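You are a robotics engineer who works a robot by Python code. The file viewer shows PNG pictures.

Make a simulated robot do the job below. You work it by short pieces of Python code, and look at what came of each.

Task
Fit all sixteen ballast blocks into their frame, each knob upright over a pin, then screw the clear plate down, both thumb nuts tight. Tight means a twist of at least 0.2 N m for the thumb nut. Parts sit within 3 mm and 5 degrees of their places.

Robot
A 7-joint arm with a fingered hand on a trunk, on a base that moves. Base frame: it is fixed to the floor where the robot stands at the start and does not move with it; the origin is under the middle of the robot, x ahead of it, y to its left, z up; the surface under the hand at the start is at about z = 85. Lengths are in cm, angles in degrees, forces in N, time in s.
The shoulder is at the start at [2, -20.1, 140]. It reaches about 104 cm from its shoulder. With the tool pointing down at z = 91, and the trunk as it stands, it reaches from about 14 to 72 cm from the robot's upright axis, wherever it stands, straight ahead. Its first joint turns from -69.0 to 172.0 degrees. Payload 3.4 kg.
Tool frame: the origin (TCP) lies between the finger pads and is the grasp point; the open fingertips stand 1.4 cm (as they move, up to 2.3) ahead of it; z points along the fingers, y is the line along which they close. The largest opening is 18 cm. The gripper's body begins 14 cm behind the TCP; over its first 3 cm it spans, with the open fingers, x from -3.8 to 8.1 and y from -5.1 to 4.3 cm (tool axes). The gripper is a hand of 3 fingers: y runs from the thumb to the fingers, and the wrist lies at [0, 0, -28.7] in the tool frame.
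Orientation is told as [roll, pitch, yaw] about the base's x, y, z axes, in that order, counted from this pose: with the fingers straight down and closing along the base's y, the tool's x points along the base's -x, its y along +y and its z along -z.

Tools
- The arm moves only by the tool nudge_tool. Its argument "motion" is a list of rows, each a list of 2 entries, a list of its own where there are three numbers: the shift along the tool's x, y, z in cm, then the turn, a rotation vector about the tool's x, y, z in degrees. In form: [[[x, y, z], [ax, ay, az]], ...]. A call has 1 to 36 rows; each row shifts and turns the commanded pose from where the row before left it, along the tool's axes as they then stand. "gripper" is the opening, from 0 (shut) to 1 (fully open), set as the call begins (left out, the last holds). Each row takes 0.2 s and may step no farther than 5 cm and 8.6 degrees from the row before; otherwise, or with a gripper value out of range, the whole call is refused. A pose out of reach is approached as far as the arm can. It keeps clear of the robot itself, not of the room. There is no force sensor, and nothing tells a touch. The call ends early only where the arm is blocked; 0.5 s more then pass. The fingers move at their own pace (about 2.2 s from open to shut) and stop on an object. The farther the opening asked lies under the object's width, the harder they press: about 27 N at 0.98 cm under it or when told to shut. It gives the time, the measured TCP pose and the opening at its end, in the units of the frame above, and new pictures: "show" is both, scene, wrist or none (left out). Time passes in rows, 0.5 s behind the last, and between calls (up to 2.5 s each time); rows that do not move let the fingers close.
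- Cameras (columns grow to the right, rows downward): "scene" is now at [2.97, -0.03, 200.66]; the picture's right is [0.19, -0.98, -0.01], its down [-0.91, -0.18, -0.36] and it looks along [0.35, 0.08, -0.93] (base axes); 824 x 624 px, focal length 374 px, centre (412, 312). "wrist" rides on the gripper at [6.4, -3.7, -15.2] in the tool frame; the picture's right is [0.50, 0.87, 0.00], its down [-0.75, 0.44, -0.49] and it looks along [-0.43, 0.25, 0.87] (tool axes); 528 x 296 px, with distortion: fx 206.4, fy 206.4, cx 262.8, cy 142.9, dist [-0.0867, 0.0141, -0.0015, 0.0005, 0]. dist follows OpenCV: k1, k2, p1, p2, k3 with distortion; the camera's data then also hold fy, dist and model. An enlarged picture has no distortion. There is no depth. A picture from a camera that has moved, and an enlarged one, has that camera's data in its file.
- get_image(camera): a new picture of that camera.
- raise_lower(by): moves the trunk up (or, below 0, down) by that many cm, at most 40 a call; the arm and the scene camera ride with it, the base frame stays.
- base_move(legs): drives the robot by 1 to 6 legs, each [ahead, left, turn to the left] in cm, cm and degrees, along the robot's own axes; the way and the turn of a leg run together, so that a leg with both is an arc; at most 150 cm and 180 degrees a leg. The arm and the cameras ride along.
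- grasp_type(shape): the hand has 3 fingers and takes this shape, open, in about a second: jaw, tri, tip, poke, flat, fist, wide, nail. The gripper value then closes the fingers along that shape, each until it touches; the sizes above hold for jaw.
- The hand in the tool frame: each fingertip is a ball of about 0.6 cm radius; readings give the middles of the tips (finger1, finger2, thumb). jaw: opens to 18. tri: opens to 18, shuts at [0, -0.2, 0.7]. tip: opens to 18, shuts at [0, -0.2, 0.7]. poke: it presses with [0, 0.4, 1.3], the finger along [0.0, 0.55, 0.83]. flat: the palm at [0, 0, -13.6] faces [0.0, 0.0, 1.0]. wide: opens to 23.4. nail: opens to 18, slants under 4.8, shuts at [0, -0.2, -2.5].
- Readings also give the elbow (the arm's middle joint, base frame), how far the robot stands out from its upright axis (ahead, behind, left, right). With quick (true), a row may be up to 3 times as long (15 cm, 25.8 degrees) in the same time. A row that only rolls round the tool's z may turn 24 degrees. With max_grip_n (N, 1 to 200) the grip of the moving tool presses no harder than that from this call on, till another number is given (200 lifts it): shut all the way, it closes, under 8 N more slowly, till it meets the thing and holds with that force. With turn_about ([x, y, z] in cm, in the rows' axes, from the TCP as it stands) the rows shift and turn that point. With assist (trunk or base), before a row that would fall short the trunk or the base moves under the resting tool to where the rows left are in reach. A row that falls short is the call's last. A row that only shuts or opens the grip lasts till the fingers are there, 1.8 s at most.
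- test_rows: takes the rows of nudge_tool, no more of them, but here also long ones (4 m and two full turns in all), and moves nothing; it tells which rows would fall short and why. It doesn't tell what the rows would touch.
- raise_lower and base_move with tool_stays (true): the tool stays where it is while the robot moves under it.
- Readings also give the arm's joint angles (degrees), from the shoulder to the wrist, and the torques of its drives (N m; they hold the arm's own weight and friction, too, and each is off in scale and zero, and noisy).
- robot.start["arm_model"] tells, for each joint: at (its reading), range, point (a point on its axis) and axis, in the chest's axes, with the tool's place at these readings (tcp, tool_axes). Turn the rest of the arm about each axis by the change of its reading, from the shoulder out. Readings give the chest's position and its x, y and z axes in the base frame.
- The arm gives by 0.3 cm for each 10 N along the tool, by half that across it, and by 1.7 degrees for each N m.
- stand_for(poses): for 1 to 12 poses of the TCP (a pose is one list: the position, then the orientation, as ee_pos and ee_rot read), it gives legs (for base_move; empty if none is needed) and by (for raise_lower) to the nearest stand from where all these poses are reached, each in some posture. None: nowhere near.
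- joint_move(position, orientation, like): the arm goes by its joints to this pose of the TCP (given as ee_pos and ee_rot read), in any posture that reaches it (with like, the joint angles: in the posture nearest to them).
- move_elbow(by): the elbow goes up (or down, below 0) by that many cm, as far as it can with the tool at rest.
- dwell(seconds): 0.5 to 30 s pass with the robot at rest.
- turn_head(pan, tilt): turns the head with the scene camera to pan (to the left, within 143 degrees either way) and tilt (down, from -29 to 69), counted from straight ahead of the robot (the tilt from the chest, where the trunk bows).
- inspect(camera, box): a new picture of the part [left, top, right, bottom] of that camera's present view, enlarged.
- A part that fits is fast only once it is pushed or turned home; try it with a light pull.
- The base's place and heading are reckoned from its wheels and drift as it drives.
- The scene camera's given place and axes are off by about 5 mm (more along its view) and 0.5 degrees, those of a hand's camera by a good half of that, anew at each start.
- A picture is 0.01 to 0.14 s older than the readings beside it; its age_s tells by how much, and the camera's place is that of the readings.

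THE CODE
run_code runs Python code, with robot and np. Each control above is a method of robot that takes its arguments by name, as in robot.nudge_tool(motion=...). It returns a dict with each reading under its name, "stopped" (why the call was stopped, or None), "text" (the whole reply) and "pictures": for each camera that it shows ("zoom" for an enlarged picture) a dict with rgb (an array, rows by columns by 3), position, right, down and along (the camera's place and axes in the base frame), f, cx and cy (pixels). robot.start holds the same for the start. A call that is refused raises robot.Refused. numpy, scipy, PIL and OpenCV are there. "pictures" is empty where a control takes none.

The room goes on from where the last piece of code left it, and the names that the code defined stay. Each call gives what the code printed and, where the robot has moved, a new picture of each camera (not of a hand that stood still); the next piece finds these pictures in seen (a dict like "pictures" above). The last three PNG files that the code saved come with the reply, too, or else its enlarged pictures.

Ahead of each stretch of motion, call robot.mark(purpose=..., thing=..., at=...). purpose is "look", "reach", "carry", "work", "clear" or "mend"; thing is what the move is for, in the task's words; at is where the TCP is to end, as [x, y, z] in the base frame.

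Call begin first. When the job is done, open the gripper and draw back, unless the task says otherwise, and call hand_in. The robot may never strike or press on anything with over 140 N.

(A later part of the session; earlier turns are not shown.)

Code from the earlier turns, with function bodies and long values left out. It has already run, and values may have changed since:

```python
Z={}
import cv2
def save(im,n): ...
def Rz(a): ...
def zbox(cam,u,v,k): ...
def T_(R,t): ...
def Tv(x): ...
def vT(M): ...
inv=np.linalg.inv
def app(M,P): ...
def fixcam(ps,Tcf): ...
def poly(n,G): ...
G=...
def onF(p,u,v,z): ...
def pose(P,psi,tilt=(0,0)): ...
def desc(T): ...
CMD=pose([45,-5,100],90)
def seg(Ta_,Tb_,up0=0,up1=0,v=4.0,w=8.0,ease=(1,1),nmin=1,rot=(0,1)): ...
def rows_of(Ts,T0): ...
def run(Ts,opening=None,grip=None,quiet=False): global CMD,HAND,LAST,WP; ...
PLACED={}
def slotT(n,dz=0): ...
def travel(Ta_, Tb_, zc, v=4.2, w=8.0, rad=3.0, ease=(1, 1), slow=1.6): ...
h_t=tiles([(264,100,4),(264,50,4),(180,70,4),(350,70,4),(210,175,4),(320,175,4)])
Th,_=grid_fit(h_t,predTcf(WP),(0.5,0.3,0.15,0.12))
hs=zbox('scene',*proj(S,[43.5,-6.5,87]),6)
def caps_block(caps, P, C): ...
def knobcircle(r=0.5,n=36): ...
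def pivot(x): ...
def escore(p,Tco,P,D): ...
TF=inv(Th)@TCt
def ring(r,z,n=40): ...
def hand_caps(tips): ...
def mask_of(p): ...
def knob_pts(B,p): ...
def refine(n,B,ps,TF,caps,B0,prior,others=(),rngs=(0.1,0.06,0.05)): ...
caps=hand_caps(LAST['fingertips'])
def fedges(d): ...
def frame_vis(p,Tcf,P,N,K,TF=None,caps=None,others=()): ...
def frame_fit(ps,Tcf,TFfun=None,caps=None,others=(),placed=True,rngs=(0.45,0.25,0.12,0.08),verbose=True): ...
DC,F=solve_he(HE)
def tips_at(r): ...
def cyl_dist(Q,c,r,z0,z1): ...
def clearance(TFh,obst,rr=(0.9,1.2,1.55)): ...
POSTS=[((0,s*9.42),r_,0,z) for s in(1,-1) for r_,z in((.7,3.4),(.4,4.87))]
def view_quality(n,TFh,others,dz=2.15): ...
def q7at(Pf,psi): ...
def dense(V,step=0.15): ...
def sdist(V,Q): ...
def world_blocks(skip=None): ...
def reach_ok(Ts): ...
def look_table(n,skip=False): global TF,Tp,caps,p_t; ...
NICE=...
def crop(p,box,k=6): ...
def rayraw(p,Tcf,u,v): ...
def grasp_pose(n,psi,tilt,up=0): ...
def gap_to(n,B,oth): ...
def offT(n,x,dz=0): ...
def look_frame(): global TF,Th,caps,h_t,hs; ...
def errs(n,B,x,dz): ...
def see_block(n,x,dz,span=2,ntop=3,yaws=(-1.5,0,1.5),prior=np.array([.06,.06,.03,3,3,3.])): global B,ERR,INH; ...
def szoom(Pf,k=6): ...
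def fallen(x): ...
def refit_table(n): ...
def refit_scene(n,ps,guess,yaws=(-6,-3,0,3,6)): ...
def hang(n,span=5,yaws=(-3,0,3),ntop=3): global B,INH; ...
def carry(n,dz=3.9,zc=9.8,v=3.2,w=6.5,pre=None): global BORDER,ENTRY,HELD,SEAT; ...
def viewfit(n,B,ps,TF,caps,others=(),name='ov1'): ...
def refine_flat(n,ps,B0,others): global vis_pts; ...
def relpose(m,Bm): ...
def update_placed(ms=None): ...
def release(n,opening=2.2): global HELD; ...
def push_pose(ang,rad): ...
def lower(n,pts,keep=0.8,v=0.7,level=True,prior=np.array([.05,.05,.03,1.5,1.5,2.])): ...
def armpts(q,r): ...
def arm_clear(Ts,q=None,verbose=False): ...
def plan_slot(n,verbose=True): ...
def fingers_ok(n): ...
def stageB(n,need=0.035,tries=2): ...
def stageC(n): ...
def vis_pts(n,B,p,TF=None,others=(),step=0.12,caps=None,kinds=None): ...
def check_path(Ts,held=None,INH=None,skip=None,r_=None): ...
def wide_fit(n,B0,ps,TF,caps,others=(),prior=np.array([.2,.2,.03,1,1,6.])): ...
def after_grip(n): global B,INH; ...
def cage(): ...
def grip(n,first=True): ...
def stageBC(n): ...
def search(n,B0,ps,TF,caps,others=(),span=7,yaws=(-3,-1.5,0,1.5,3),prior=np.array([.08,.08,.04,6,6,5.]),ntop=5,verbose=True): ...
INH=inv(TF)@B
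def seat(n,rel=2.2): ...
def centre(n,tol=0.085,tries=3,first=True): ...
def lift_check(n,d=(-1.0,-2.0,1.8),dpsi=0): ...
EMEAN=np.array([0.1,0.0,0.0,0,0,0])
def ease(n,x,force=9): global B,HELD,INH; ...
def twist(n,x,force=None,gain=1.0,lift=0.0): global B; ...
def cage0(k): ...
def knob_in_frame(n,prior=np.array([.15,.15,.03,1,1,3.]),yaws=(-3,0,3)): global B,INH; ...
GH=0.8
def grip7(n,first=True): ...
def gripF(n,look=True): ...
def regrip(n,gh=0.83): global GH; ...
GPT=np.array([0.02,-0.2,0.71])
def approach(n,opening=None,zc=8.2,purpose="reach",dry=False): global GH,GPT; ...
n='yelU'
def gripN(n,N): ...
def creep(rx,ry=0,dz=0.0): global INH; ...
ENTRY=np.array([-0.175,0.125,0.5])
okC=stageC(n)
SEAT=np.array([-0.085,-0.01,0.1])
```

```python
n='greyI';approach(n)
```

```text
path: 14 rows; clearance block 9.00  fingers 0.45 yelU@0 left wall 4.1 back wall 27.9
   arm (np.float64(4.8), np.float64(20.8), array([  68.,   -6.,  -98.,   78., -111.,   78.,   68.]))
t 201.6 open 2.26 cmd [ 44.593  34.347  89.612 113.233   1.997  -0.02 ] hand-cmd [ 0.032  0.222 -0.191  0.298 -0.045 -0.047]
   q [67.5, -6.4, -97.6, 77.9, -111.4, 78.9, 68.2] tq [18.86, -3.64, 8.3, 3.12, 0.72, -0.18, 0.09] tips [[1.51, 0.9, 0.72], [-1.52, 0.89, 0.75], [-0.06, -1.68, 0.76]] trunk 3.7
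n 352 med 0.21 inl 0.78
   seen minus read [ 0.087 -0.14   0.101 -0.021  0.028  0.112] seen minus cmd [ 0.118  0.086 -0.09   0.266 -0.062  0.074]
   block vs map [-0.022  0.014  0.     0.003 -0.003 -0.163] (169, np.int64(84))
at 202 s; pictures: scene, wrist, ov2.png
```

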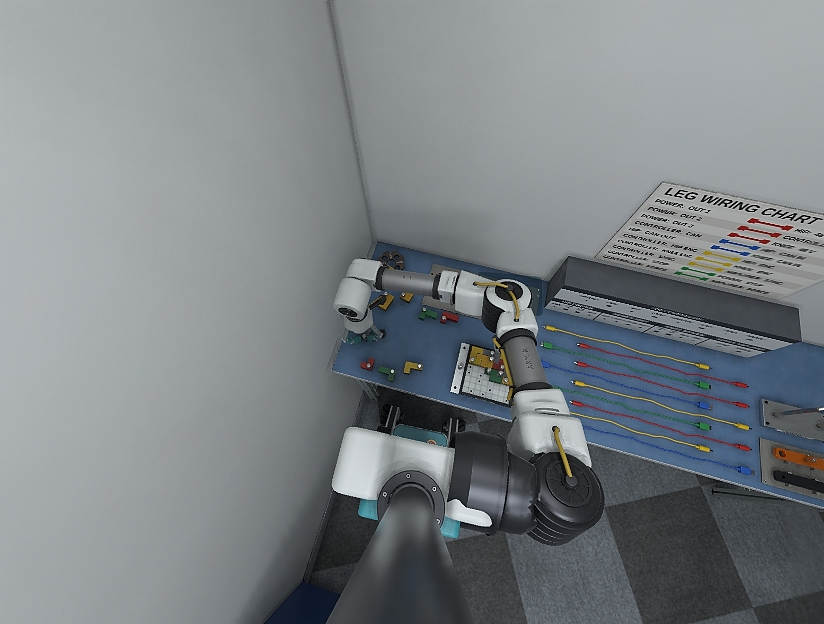

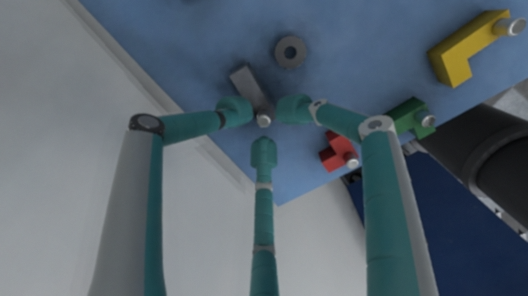

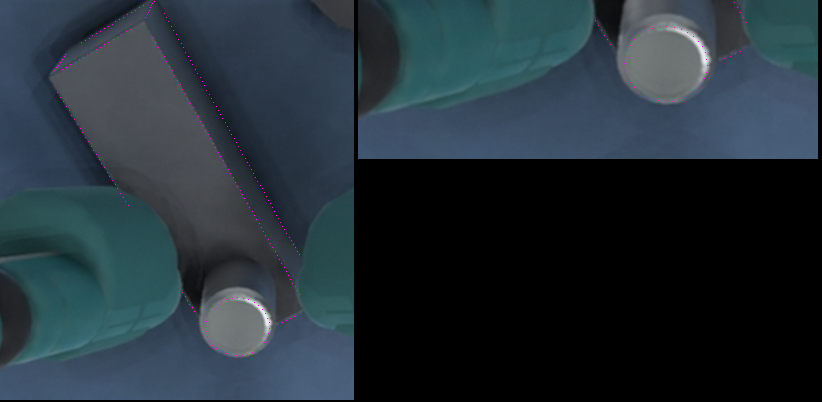

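```python
pn=zbox('wrist',290,52,6);fixcam([pn],Tp);Z['nutL_a']=pn;save(pn['rgb'],'nutL')
ok=grip7(n);print(ok)
k=app(INH,[0,0,GH])
if ok or (abs(k[0])<0.1 and -0.25<k[1]<0.05): ok=gripF(n);print(ok)
save(pn['rgb'],'nutL')
```

```text
knob in tool [ 0.052 -0.034  1.717]
n 385 med 0.29 inl 0.8
   seen minus read [-0.044 -0.019 -0.034  0.011 -0.032  0.047] seen minus cmd [ 0.12  -0.032  0.04  -0.001 -0.032  0.118]
   block vs map [ 0.017 -0.005  0.    -0.002 -0.003  0.086] (186, np.int64(115))
   knob in tool [-0.072 -0.241  0.807]
   7 N: open 0.95 [[0.82, 0.48, 0.63], [-0.97, 0.58, 0.63], [-0.04, -0.98, 0.68]]
n 172 med 0.3 inl 0.88
   seen minus read [-0.047 -0.021 -0.044 -0.012 -0.007  0.027] seen minus cmd [ 0.14  -0.029  0.011 -0.022  0.013  0.088]
   wide fit 147 121
   moved by grip [-0.194 -0.122 -0.005  1.026 -0.108  2.06 ] grip point in tool [-0.057  0.017  0.779] cage 122.62
   cage0 [122. 124. 114.] tips over top [0.973 1.006 0.944]
False
t 204.6 19 N: open 1.01 [[0.71, 0.4, 0.6], [-0.97, 0.58, 0.63], [-0.03, -0.78, 0.63]]
n 176 med 0.2 inl 0.85
   seen minus read [ 0.071  0.035  0.069  0.003 -0.01   0.032] seen minus cmd [ 0.096 -0.007 -0.059  0.069 -0.128  0.186]
   wide fit 143 114
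   moved by grip [-0.325 -0.107 -0.006  1.433 -0.643  3.846] grip point in tool [-0.101  0.096  0.711] cage 130.38
   cage0 [130. 124. 106.] tips over top [0.943 0.941 0.912]
False
at 205 s; pictures: scene, wrist, ov2.png, ov1.png, nutL.png
```

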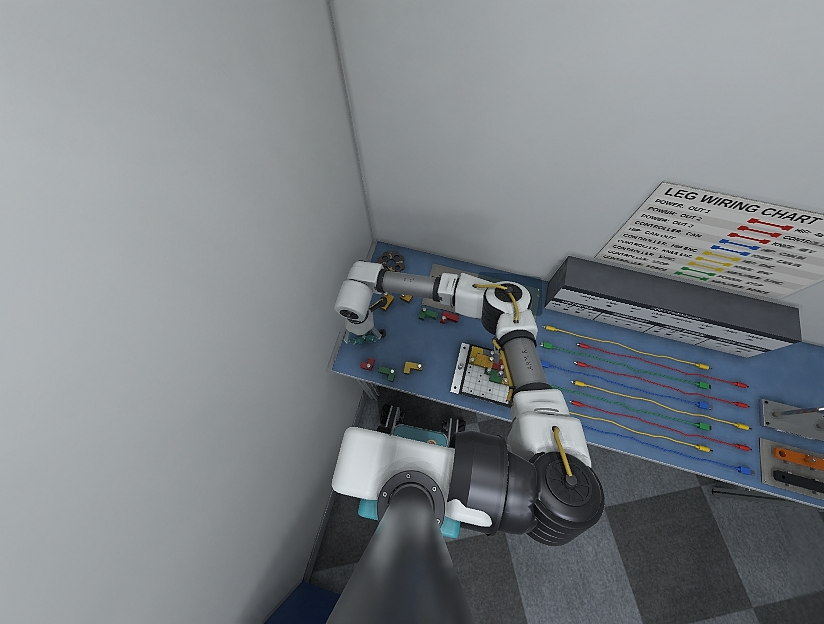

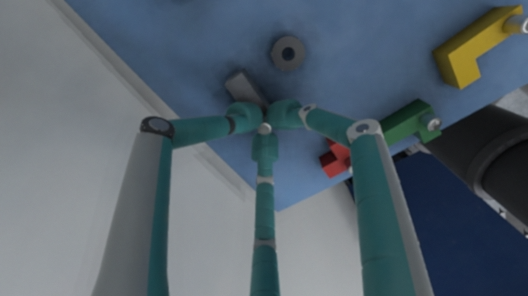

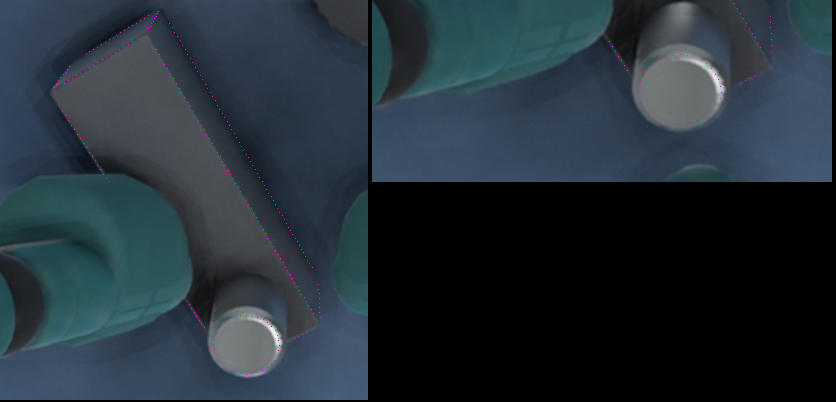

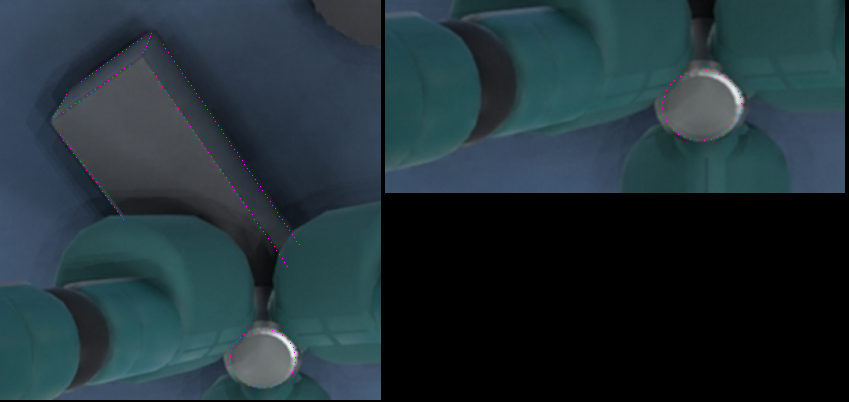

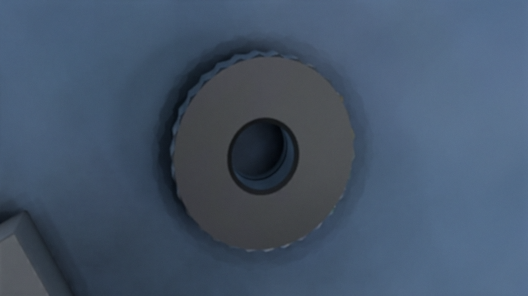

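```python
lift_check(n,(-0.3,-1.2,2.0),-3);print(cage0(app(INH,[0,0,GH])))
```

```text
path: 4 rows; clearance block 6.84 redV@3 fingers 7.01 redV@3 left wall 4.4 back wall 28.2
t 205.9 open 1.0 [[0.67, 0.55, 0.59], [-0.97, 0.58, 0.63], [-0.03, -0.78, 0.63]]
n 228 med 0.17 inl 0.89
   seen minus read [ 0.026  0.021 -0.02   0.153  0.021  0.027] seen minus cmd [ 0.173 -0.01  -0.053  0.332  0.134  0.218]
     fit [ 0.012 -0.009  0.038 -1.379  0.298 -0.419] 145 137 129
grip point in tool [-0.088  0.09   0.672] knob axis in tool [-1.97  -0.284] tilt [-0.265 -0.248] over bench 2.03 2.06
   cage 122.87
[129. 123. 107.]
at 206 s; pictures: scene, wrist, ov1.png
```

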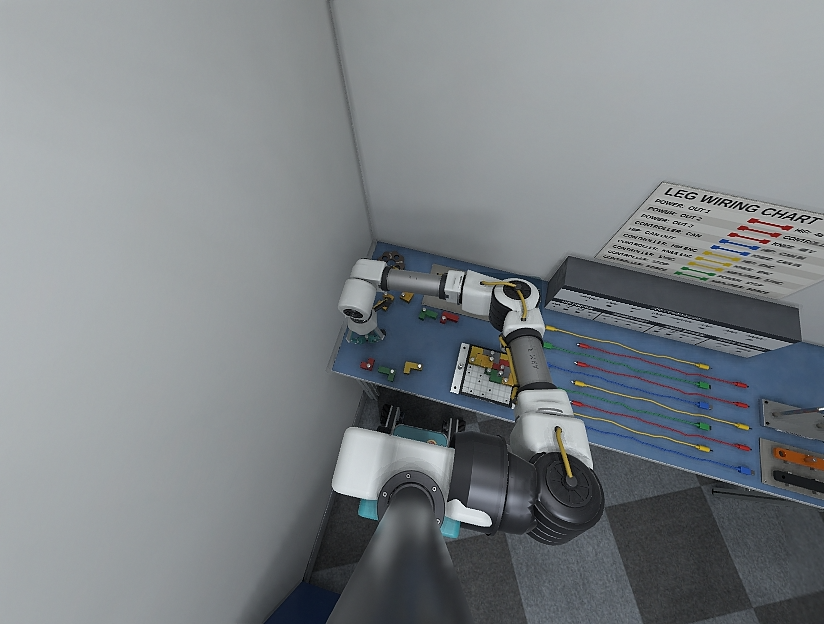

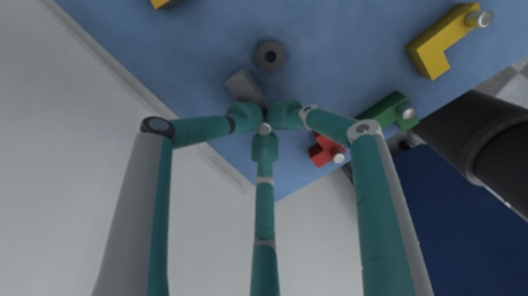

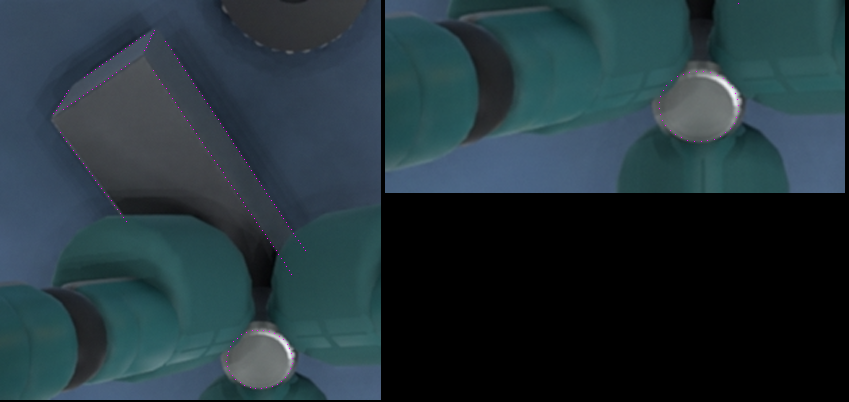

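```python
pn=zbox('wrist',270,55,6);fixcam([pn],Tp);Z['nutL_b']=pn
ok=carry(n,dz=3.7);fingers_ok(n)
```

```text
seat [-0.05  -0.025  0.   ] ({'greenZ': 0.1, 'yelP': 0.06, 'yelU': 0.14}, 0.11) entry [-0.225  0.1    0.   ] ({'greenZ': 0.22, 'yelP': 0.24, 'yelU': 0.31}, -0.01)
   path: 18 rows; clearance block 0.49 yelU@17 fingers 2.14 post@17 left wall 5.3 back wall 28.6
   to [44.306 -0.023 92.99  27.087  0.641 -1.912]
t 210.1 open 0.95 cmd [44.306 -0.023 92.99  27.087  0.641 -1.912] hand-cmd [ 0.177  0.012 -0.016  0.263 -0.316  0.159]
   q [62.7, 46.7, -89.4, 123.3, -118.3, 83.9, 144.8] tq [15.05, 2.25, 7.7, 3.81, 0.84, -0.08, 0.05] tips [[0.88, 0.28, 0.71], [-0.52, 0.79, 0.53], [-0.03, -0.78, 0.63]] trunk 3.7
   frame fit: grid 185 edges 146 med 0.12
   seen minus read [ 0.035  0.038  0.075  0.051 -0.088  0.03 ] seen minus cmd [ 0.215  0.051  0.059  0.302 -0.398  0.236] scene [ 0.     0.015 -0.021  0.049 -0.081  0.013]
     fit [ 0.053 -0.011 -0.002  0.703  1.447  1.101] 87 49 27
     fit [ 0.035  0.038  0.008  6.454 -4.664  2.773] 95 34 -15
     fit [ 0.036  0.006 -0.002  5.851 -3.934  3.7  ] 101 40 -7
     fit [ 0.042  0.022  0.004  6.065 -6.489  2.926] 104 42 -11
     fit [-0.03   0.02  -0.012  5.688  3.775  4.224] 95 47 5
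     fit [ 0.047 -0.004 -0.005  4.298 -6.203  3.278] 110 46 -3
   foot err [0.223 0.045 0.057] rot [ 1.044 -0.462  1.398] bottom z 3.67 3.78 gaps {'greenZ': 0.26, 'yelP': -0.09, 'yelU': 0.02} wall -0.08
   grip point [-0.054  0.048  0.673] axis in tool [-0.698 -1.269]
   finger clearance at the seat (ball, pad) [ 0.21 -0.28] at entry [ 0.44 -0.04]
at 210 s; pictures: scene, wrist, ov1.png
```

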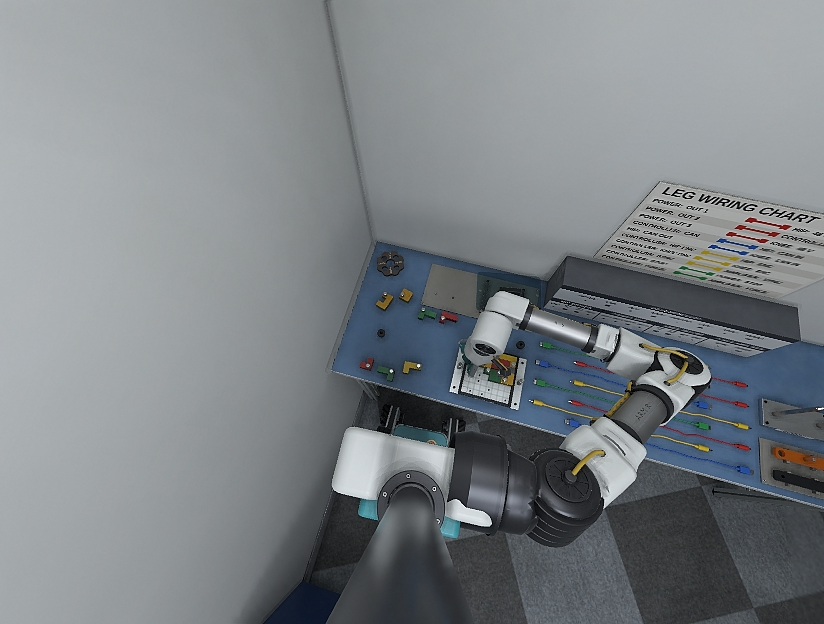

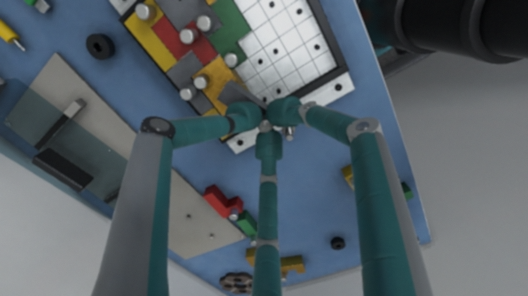

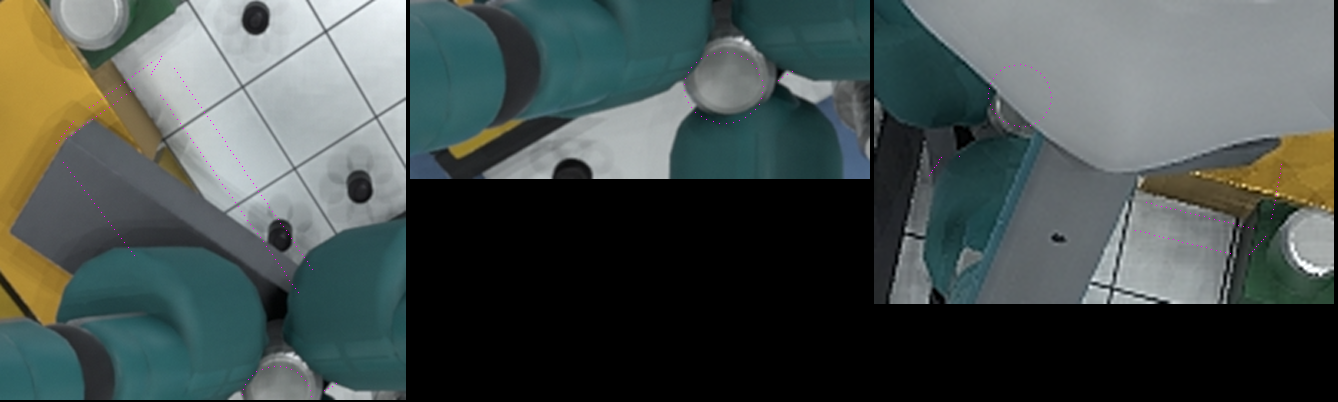

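```python
print([ (j['range']) for j in robot.start['arm_model']['joints']] if 'joints' in robot.start['arm_model'] else robot.start['arm_model'])
B=TF@INH@T_(Rz(24),[0,0,0]);INH=inv(TF)@B
see_block(n,ENTRY,3.7,span=6,ntop=5,yaws=(-6,-3,0,3,6),prior=np.array([.15,.15,.06,6,6,6.]));print('   grip point',app(INH,[0,0,GH]),'axis in tool',np.degrees(INH[:2,2]),cage())
```

```text
{'at': [1.66, 120.27, -9.52, 118.06, -65.75, 70.28, 110.78], 'range': [[-66.0, 170.0], [-23.0, 147.0], [-147.0, 147.0], [2.0, 144.0], [-164.0, 164.0], [-115.0, 115.0], [-172.0, 172.0]], 'point': [[1.81, -11.81, 0.13], [1.81, -19.3, 0.17], [1.63, -29.24, 6.04], [4.4, -52.7, 19.38], [15.86, -51.5, 16.81], [34.79, -37.31, 8.56], [34.8, -37.37, 3.06]], 'axis': [[0.0, -1.0, 0.0057], [-0.9995, -0.0002, -0.0303], [-0.0153, -0.8608, 0.5087], [0.1396, 0.502, 0.8536], [0.8809, 0.3308, -0.3386], [-0.355, 0.9348, -0.0105], [0.0026, -0.0102, -0.9999]], 'slides': [False, False, False, False, False, False, False], 'tcp': [34.86, -37.6, -20.16], 'tool_axes': [[-1.0, -0.0002, -0.0026], [-0.0002, 0.9999, -0.0102], [0.0026, -0.0102, -0.9999]]}
   frame fit: grid 191 edges 146 med 0.12
   seen minus read [ 0.034  0.038  0.075  0.053 -0.084  0.027] seen minus cmd [ 0.215  0.05   0.059  0.304 -0.394  0.233] scene [ 0.001  0.015 -0.023  0.048 -0.08   0.013]
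     fit [-0.026  0.005 -0.015 -2.166  1.993  2.053] 63 30 10
     fit [ 0.062 -0.103 -0.017 -1.696  6.583 -1.089] 115 67 27
     fit [-0.009 -0.062  0.049 -4.831  3.419 -2.711] 109 70 34
     fit [-0.017 -0.062  0.03  -4.77   2.859 -2.783] 106 70 40
     fit [-0.001 -0.125 -0.022  3.005  3.555 -2.796] 126 104 80
     fit [ 0.017 -0.052  0.023 -4.949  4.621 -2.36 ] 96 70 43
   foot err [0.173 0.211 0.046] rot [ 5.105 -2.818 22.589] bottom z 3.35 3.87 gaps {'greenZ': 0.46, 'yelP': -0.95, 'yelU': -0.78} wall -0.49
   grip point [0.071 0.054 0.694] axis in tool [ 2.498 -4.644] 134.33841836449253
at 210 s; pictures: ov1.png
```

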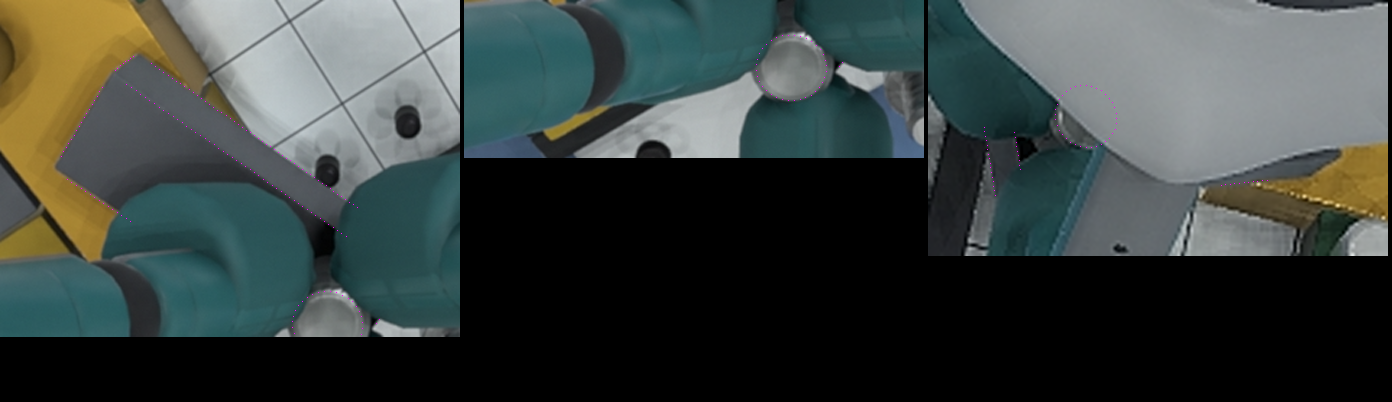

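```python
see_block(n,ENTRY,3.7,span=3,ntop=5,yaws=(-1.5,0,1.5),prior=np.array([.1,.1,.06,4,4,3.]));print('   grip point',app(INH,[0,0,GH]),'axis in tool',np.degrees(INH[:2,2]),cage())
for x,dz in [(ENTRY,3.7),(ENTRY,2.2),(SEAT,0)]:
    T=F@offT(n,x,dz)@inv(INH);Ts=seg(CMD,T,v=1,w=6);print(desc(T),reach_ok(Ts),arm_clear(Ts))
def real_clear(TFh,skip):
    obst=POSTS+[(Bm[:2,3],0.6,1.9,3.35) for m,Bm in PLACED.items() if m!=skip];c=hand_caps(LAST['fingertips']);o=[]
    for k in range(3):
        a,b,r=c[4*k];Q=app(TFh,np.linspace(a,b,14));o.append(round(min(cyl_dist(Q,*ob).min() for ob in obst)-0.65,2))
    return o
print(real_clear(offT(n,SEAT)@inv(INH),n))
print(robot.test_rows(motion=rows_of(seg(CMD,F@offT(n,ENTRY,2.2)@inv(INH),v=1,w=6),CMD))['text'])
```

```text
frame fit: grid 190 edges 146 med 0.12
   seen minus read [ 0.034  0.038  0.075  0.052 -0.086  0.027] seen minus cmd [ 0.215  0.051  0.059  0.304 -0.396  0.233] scene [ 0.001  0.015 -0.023  0.048 -0.085  0.013]
     fit [-0.001  0.002 -0.006  0.021 -0.038 -0.031] 125 106 96
   foot err [0.176 0.211 0.04 ] rot [ 5.07  -2.844 22.555] bottom z 3.34 3.86 gaps {'greenZ': 0.46, 'yelP': -0.95, 'yelU': -0.78} wall -0.49
   grip point [0.069 0.055 0.7  ] axis in tool [ 2.516 -4.604] 134.54902875263647
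[44.464  0.115 93.02   4.891 -4.812  2.088] True (np.float64(35.6), np.float64(24.0), array([  61.,   43.,  -87.,  119., -115.,   90.,  165.]))
[44.465  0.115 91.52   4.891 -4.812  2.088] True (np.float64(35.6), np.float64(24.0), array([  60.,   43.,  -88.,  117., -117.,   89.,  165.]))
[44.642 -0.01  89.32   4.891 -4.812  2.088] True (np.float64(35.7), np.float64(23.9), array([  58.,   42.,  -88.,  115., -119.,   87.,  164.]))
[np.float64(1.35), np.float64(0.12), np.float64(0.66)]
every row is in reach
fingertips at the last pose, as now bent (base frame): [[43.6, 0.3, 90.9], [45.0, 1.0, 91.0], [44.6, -0.7, 91.0]]
at 210 s; pictures: scene, wrist, ov1.png
```

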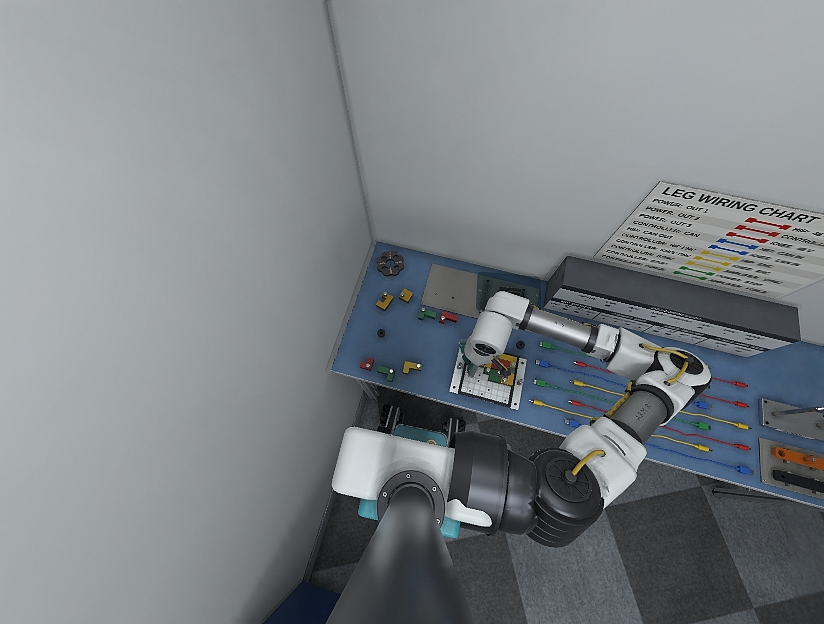

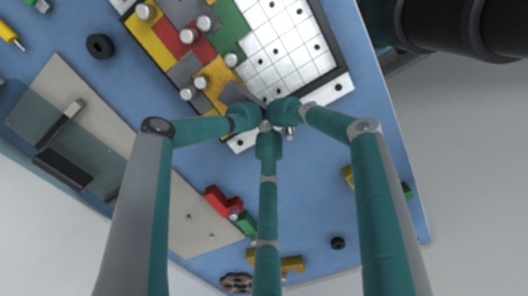

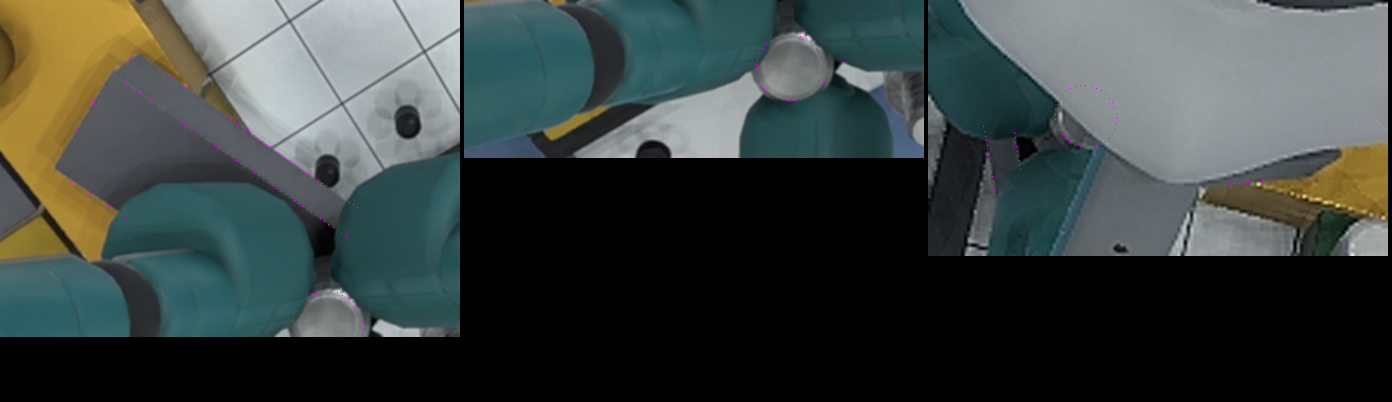

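```python
robot.mark(purpose="carry",thing=NICE[n]+" ballast block",at=[float(x) for x in (F@slotT(n)@inv(INH))[:3,3]])
e0=desc(TF)-desc(inv(F)@CMD);ENTRY=np.array([-0.25,0.1,-0.5])
w_=desc(offT(n,ENTRY,2.6)@inv(INH))-0.5*e0-0.5*EMEAN;T=F@pose(w_[:3],w_[3],w_[4:])
a=desc(CMD);b=desc(T);Ts=[]
for u,uz in [(.12,0),(.34,0.03),(.6,.15),(.82,.42),(.96,.75),(1,1)]:
    d=a+(b-a)*u;d[2]=a[2]+(b[2]-a[2])*uz;Ts.append(pose(d[:3],d[3],d[4:]))
print(check_path(Ts,n,INH));run(Ts)
see_block(n,ENTRY,2.6,span=4,ntop=4,yaws=(-4,-2,0,2,4),prior=np.array([.1,.1,.05,4,4,5.]));print('   grip point',app(INH,[0,0,GH]),'axis in tool',np.degrees(INH[:2,2]),cage())
```

```text
path: 6 rows; clearance block 0.40 yelU@0 fingers 1.61 post@5 left wall 35.9 back wall 30.2
(np.float64(0.39815117134420736), np.float64(30.1968584068399))
t 212.0 open 0.0 cmd [44.283  0.088 91.89   4.239 -4.595  2.014] hand-cmd [ 0.22  -0.075  0.008  0.107 -0.17  -0.028]
   q [60.9, 42.0, -87.8, 118.1, -116.3, 90.2, 166.6] tq [15.71, 2.81, 7.54, 3.7, 0.73, -0.05, 0.06] tips [[-1.57, 0.31, 0.09], [-0.06, -1.18, 0.41], [0.04, 0.76, 0.41]] trunk 3.7
   frame fit: grid 159 edges 207 med 0.23
   seen minus read [ 0.039  0.063 -0.001  0.116 -0.027  0.212] seen minus cmd [ 0.262 -0.012  0.007  0.209 -0.174  0.224] scene [ 0.     0.013 -0.031  0.025 -0.099  0.011]
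     fit [ 0.003 -0.09  -0.004 -0.099  1.678  3.108] 90 46 13
     fit [ 0.003 -0.084 -0.02  -4.416  3.474 -2.046] 123 64 11
     fit [-0.008  0.048 -0.025 -3.535  3.719 -4.88 ] 114 51 -5
     fit [-0.005  0.035 -0.008 -2.486  4.252 -4.84 ] 116 53 1
     fit [-0.005  0.034 -0.011 -2.558  4.109 -4.635] 121 51 -4
   foot err [ 0.002  0.043 -0.025] rot [1.707 0.211 3.158] bottom z 2.44 2.6 gaps {'greenZ': 0.24, 'yelP': 0.05, 'yelU': 0.21} wall -0.09
   grip point [0.158 0.06  0.707] axis in tool [ 2.504 -6.278] 199.55063735765611
at 214 s; pictures: scene, wrist, ov1.png
```

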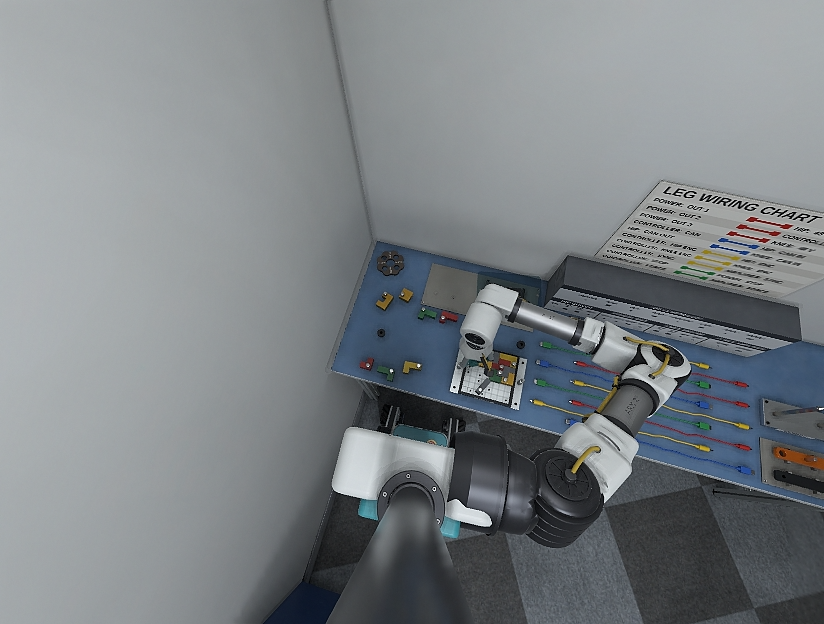

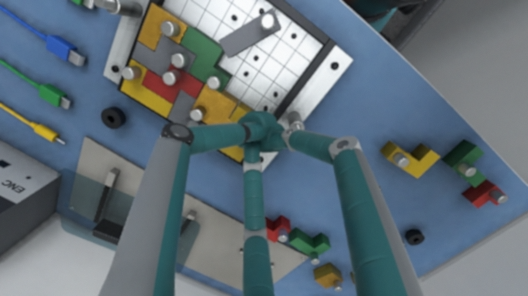

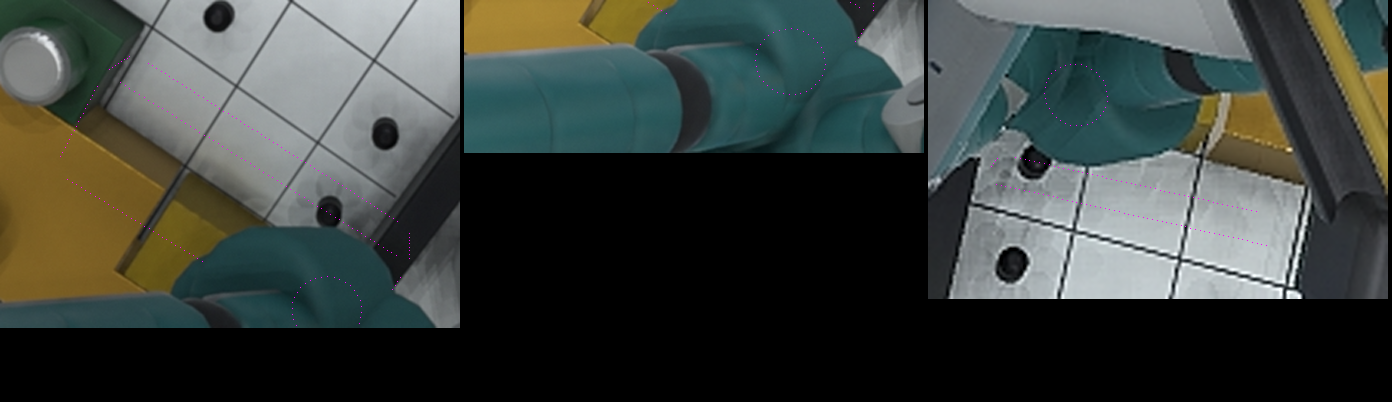

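```python
HELD=False
p1=zbox('wrist',250,40,4);fixcam([p1],Th);p2=zbox('scene',482,384,6);p2['Tcf']=hs['Tcf']@np.eye(4)
print(p1['rgb'].shape,p2['rgb'].shape,p2['position'],hs['position'],p2['along'],hs['along'])
save(cv2.resize(p1['rgb'],None,fx=2,fy=2,interpolation=cv2.INTER_CUBIC),'a');save(p2['rgb'],'b')
```

```text
(296, 528, 3) (624, 824, 3) [ 14.39   9.27 200.67] [ 14.39   9.27 200.67] [ 0.347  0.099 -0.933] [ 0.347  0.099 -0.933]
at 216 s; pictures: a.png, b.png
```

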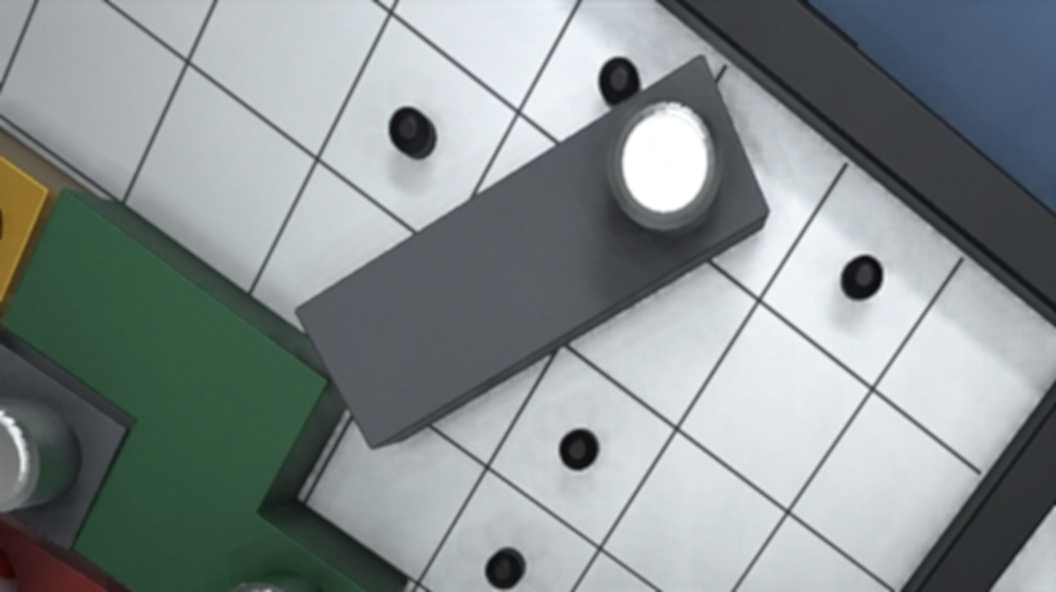

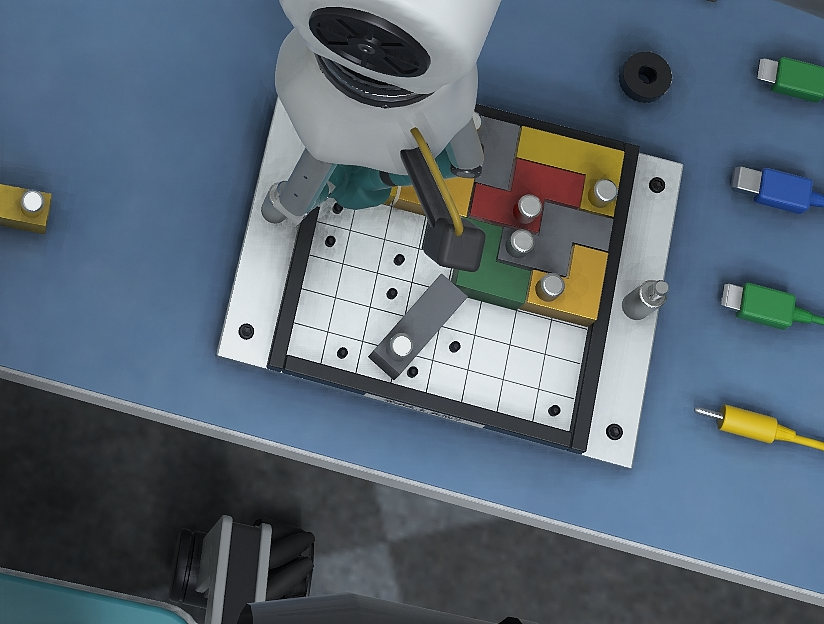

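```python
k3=onF(p1,665/2,158/2,G['H']+1.4);a1=onF(p1,297/2,312/2,G['H']);a2=onF(p1,703/2,56/2,G['H']);az=np.degrees(np.arctan2(*(a1-a2)[1::-1]));print(k3,az,poly(n,G))
B=T_(Rz(az),[*k3[:2],G['H']]);look_frame();p1=zbox('wrist',250,40,4);fixcam([p1],Th)
oth=list(PLACED.items());Bq=refine_flat(n,[p1,hs],B,oth);B=Bq[0];print(desc(B@Tv([0,0,0,180,0,0])) if False else B[:3,3],np.degrees(np.arctan2(B[1,0],B[0,0])),Bq[1:])
viewfit(n,B,[p1,hs],TF,caps,oth);update_placed();print(gap_to(n,B,oth))
```

```text
[-5.767  2.037  3.358] -27.891822751325655 [[ 4.452 -0.852]
 [ 4.452  0.852]
 [-0.852  0.852]
 [-0.852 -0.852]]
   frame fit: grid 163 edges 207 med 0.17
   seen minus read [0.038 0.052 0.015 0.111 0.042 0.137] seen minus cmd [ 0.261 -0.023  0.023  0.204 -0.105  0.149] scene [-0.     0.012 -0.03   0.026 -0.092  0.011]
[-5.743  2.031  1.957] -28.135951406790934 (226, np.int64(193), array([0.005, 0.004, 0.002, 0.02 , 0.02 , 0.128]))
    greenZ [-0.025 -0.074 -0.31 ] 260 215
    yelL1 [0.062 0.027 0.365] 203 199
    redS [ 0.076 -0.062  0.25 ] 211 113
    greyS [ 0.021 -0.15   0.337] 171 132
    goldV [ 0.051 -0.064  0.313] 165 152
    yelP [-0.096 -0.014 -0.138] 99 93
    greyL [-0.02   0.07   0.643] 69 62
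    yelU [-0.008  0.074 -0.204] 53 45
({'greenZ': np.float64(-0.00560452425983744), 'redS': np.float64(3.4452936931398828), 'greyS': np.float64(2.586779603334836), 'goldV': np.float64(2.943335361673423), 'yelU': np.float64(4.449643309575599)}, np.float64(0.34357394795214713))
at 220 s; pictures: ov1.png
```

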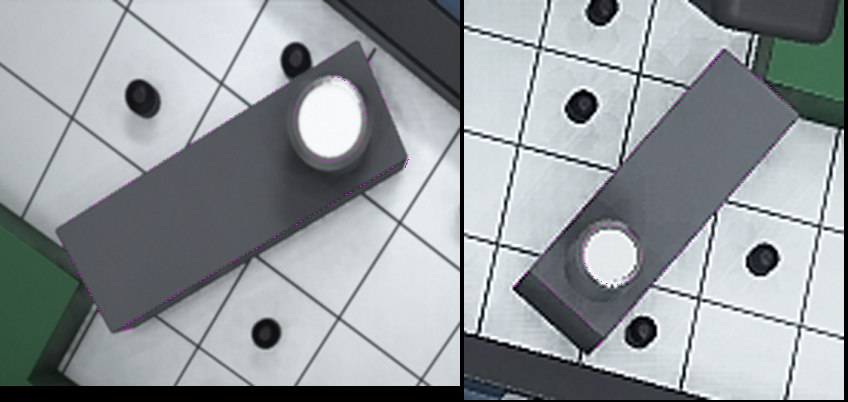

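```python
def gposeF(psi,tilt=(0,0),up=0):
    T=pose([0,0,0],psi,tilt);T[:3,3]=app(B,[0,0,GH])+[0,0,up]-T[:3,:3]@GPT;return T
def refit_inframe(n):
    global B
    look_frame();oth=[(m,Bm) for m,Bm in PLACED.items() if m!=n];Bq=refine_flat(n,h_t+[hs],B,oth);print('   block vs before',vT(inv(B)@Bq[0]),Bq[1:3]);B=Bq[0];viewfit(n,B,h_t[:2]+[hs],TF,caps,oth)
    kp=app(inv(TF)@B,[0,0,GH]);print('   knob in tool',kp);return kp
GH=0.8;GPT=np.array([0.0,-0.25,0.71]);psiI=92
Ts=travel(CMD,F@gposeF(psiI,up=1.1),CMD[2,3]+0.3,rad=1.6,v=2.5)
keep_=LAST['fingertips'];LAST['fingertips']=[[1.6,.92,.7],[-1.6,.92,.7],[0,-1.85,.7]];PLACED['greyI']=B;print(check_path(Ts));del PLACED['greyI'];LAST['fingertips']=keep_
print(reach_ok(Ts),[np.round(desc(inv(F)@T)[:4],1) for T in Ts])
robot.mark(purpose="mend",thing=NICE[n]+" ballast block",at=[float(x) for x in (F@gposeF(psiI))[:3,3]])
run(Ts,opening=2.5);kp=refit_inframe(n)
```

```text
path: 14 rows; clearance block 9.00  fingers 0.70 greyI@13 left wall 36.1 back wall 29.9
(np.float64(0.7043318424811319), np.float64(29.933698071425137))
True [array([0.4, 6.3, 6.2, 6.5]), array([ 0. ,  6. ,  6.3, 11.7]), array([-0.6,  5.6,  6.3, 19.4]), array([-1.1,  5.2,  6.4, 27.1]), array([-1.7,  4.9,  6.4, 34.9]), array([-2.3,  4.5,  6.4, 42.6]), array([-2.9,  4.1,  6.4, 50.3]), array([-3.5,  3.7,  6.4, 58. ]), array([-4. ,  3.3,  6.3, 65.8]), array([-4.6,  2.9,  6.2, 73.5]), array([-5.2,  2.6,  6. , 81.2]), array([-5.7,  2.2,  5.6, 87.9]), array([-6. ,  2. ,  5. , 91.8]), array([-6. ,  2. ,  4.6, 92. ])]
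t 225.4 open 2.58 cmd [37.717 -4.3   90.386 92.232 -0.003 -0.029] hand-cmd [ 0.144  0.046  0.059  0.087 -0.074 -0.218]
   q [67.5, 52.4, -103.7, 131.0, -122.3, 76.8, 86.2] tq [12.9, 2.67, 5.88, 3.9, 0.71, -0.06, 0.1] tips [[1.58, 0.96, 0.74], [-1.65, 0.86, 0.74], [0.02, -1.91, 0.7]] trunk 3.7
   frame fit: grid 161 edges 172 med 0.1
   seen minus read [-0.001 -0.014 -0.035 -0.015 -0.049 -0.004] seen minus cmd [ 0.143  0.035  0.024  0.06  -0.162 -0.197] scene [-0.001 -0.004 -0.041 -0.007 -0.061  0.01 ]
   block vs before [ 0.009 -0.008  0.    -0.001 -0.002  0.39 ] (131, np.int64(105))
   knob in tool [ 0.037 -0.103  1.834]
at 225 s; pictures: scene, wrist, ov1.png
```

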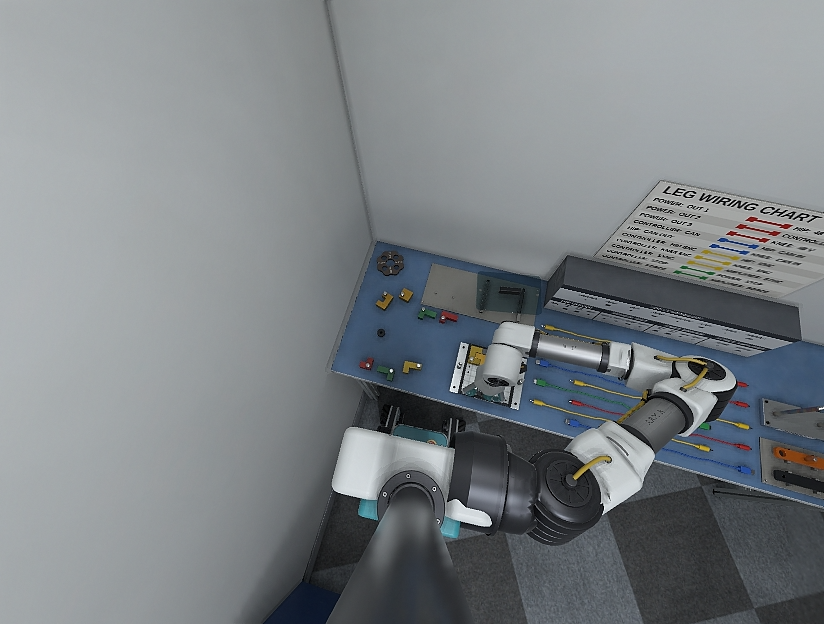

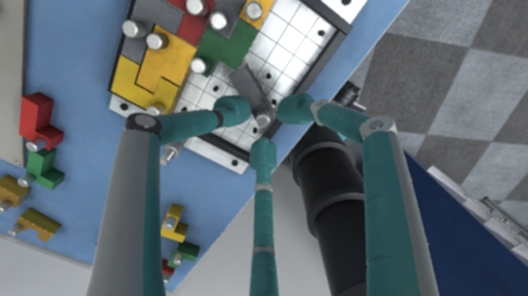

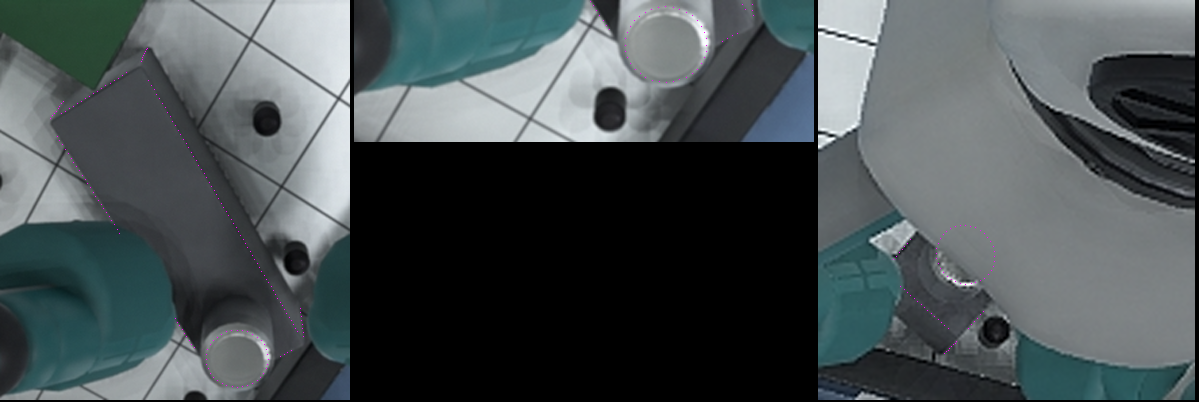

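```python
def centreF(n,psi,tol=0.085,tries=2):
    for k in range(tries+1):
        kp=app(inv(TF)@B,[0,0,GH])
        if (np.abs(kp-GPT)[:2].max()<tol and abs(kp[2]-GPT[2])<0.08) or k==tries: return
        if kp[2]-GPT[2]>0.5: tg=CMD@inv(TF)@gposeF(psi)
        else: tg=CMD@T_(np.eye(3),0.75*(kp-GPT))
        run(seg(CMD,tg,v=0.6,nmin=2 if k==0 else 1,ease=(0,0)),quiet=True);refit_inframe(n)
centreF(n,psiI)
run([CMD],opening=0,grip=7,quiet=True);print(LAST['time_s'],LAST['opening'],LAST['fingertips'])
kp=refit_inframe(n);print(cage0(kp))
```

```text
frame fit: grid 164 edges 160 med 0.1
   seen minus read [-0.123  0.029  0.03  -0.023  0.031  0.011] seen minus cmd [ 0.218  0.119  0.034  0.064  0.185 -0.152] scene [-0.004  0.007 -0.028  0.067  0.12   0.001]
   block vs before [-0.004  0.001  0.    -0.    -0.     0.108] (141, np.int64(101))
   knob in tool [ 0.086 -0.173  0.72 ]
   frame fit: grid 162 edges 161 med 0.1
   seen minus read [-0.111  0.053  0.071  0.068  0.095 -0.129] seen minus cmd [ 0.175  0.143  0.035  0.07   0.203 -0.183] scene [ 0.007  0.004 -0.047 -0.013 -0.03   0.007]
   block vs before [ 0.     0.001  0.     0.    -0.    -0.038] (143, np.int64(103))
   knob in tool [ 0.046 -0.274  0.714]
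228.2 1.03 [[0.71, 0.58, 0.77], [-0.76, 0.48, 0.7], [0.03, -1.25, 0.69]]
   frame fit: grid 156 edges 153 med 0.11
   seen minus read [-0.115  0.058  0.073  0.067  0.095 -0.132] seen minus cmd [ 0.192  0.125  0.005  0.059  0.189 -0.187] scene [ 0.005  0.003 -0.036 -0.    -0.035  0.01 ]
   block vs before [-0.041  0.069  0.     0.    -0.    -1.43 ] (113, np.int64(73))
   knob in tool [-0.053 -0.255  0.685]
[ 93. 138. 129.]
at 228 s; pictures: scene, wrist, ov1.png
```

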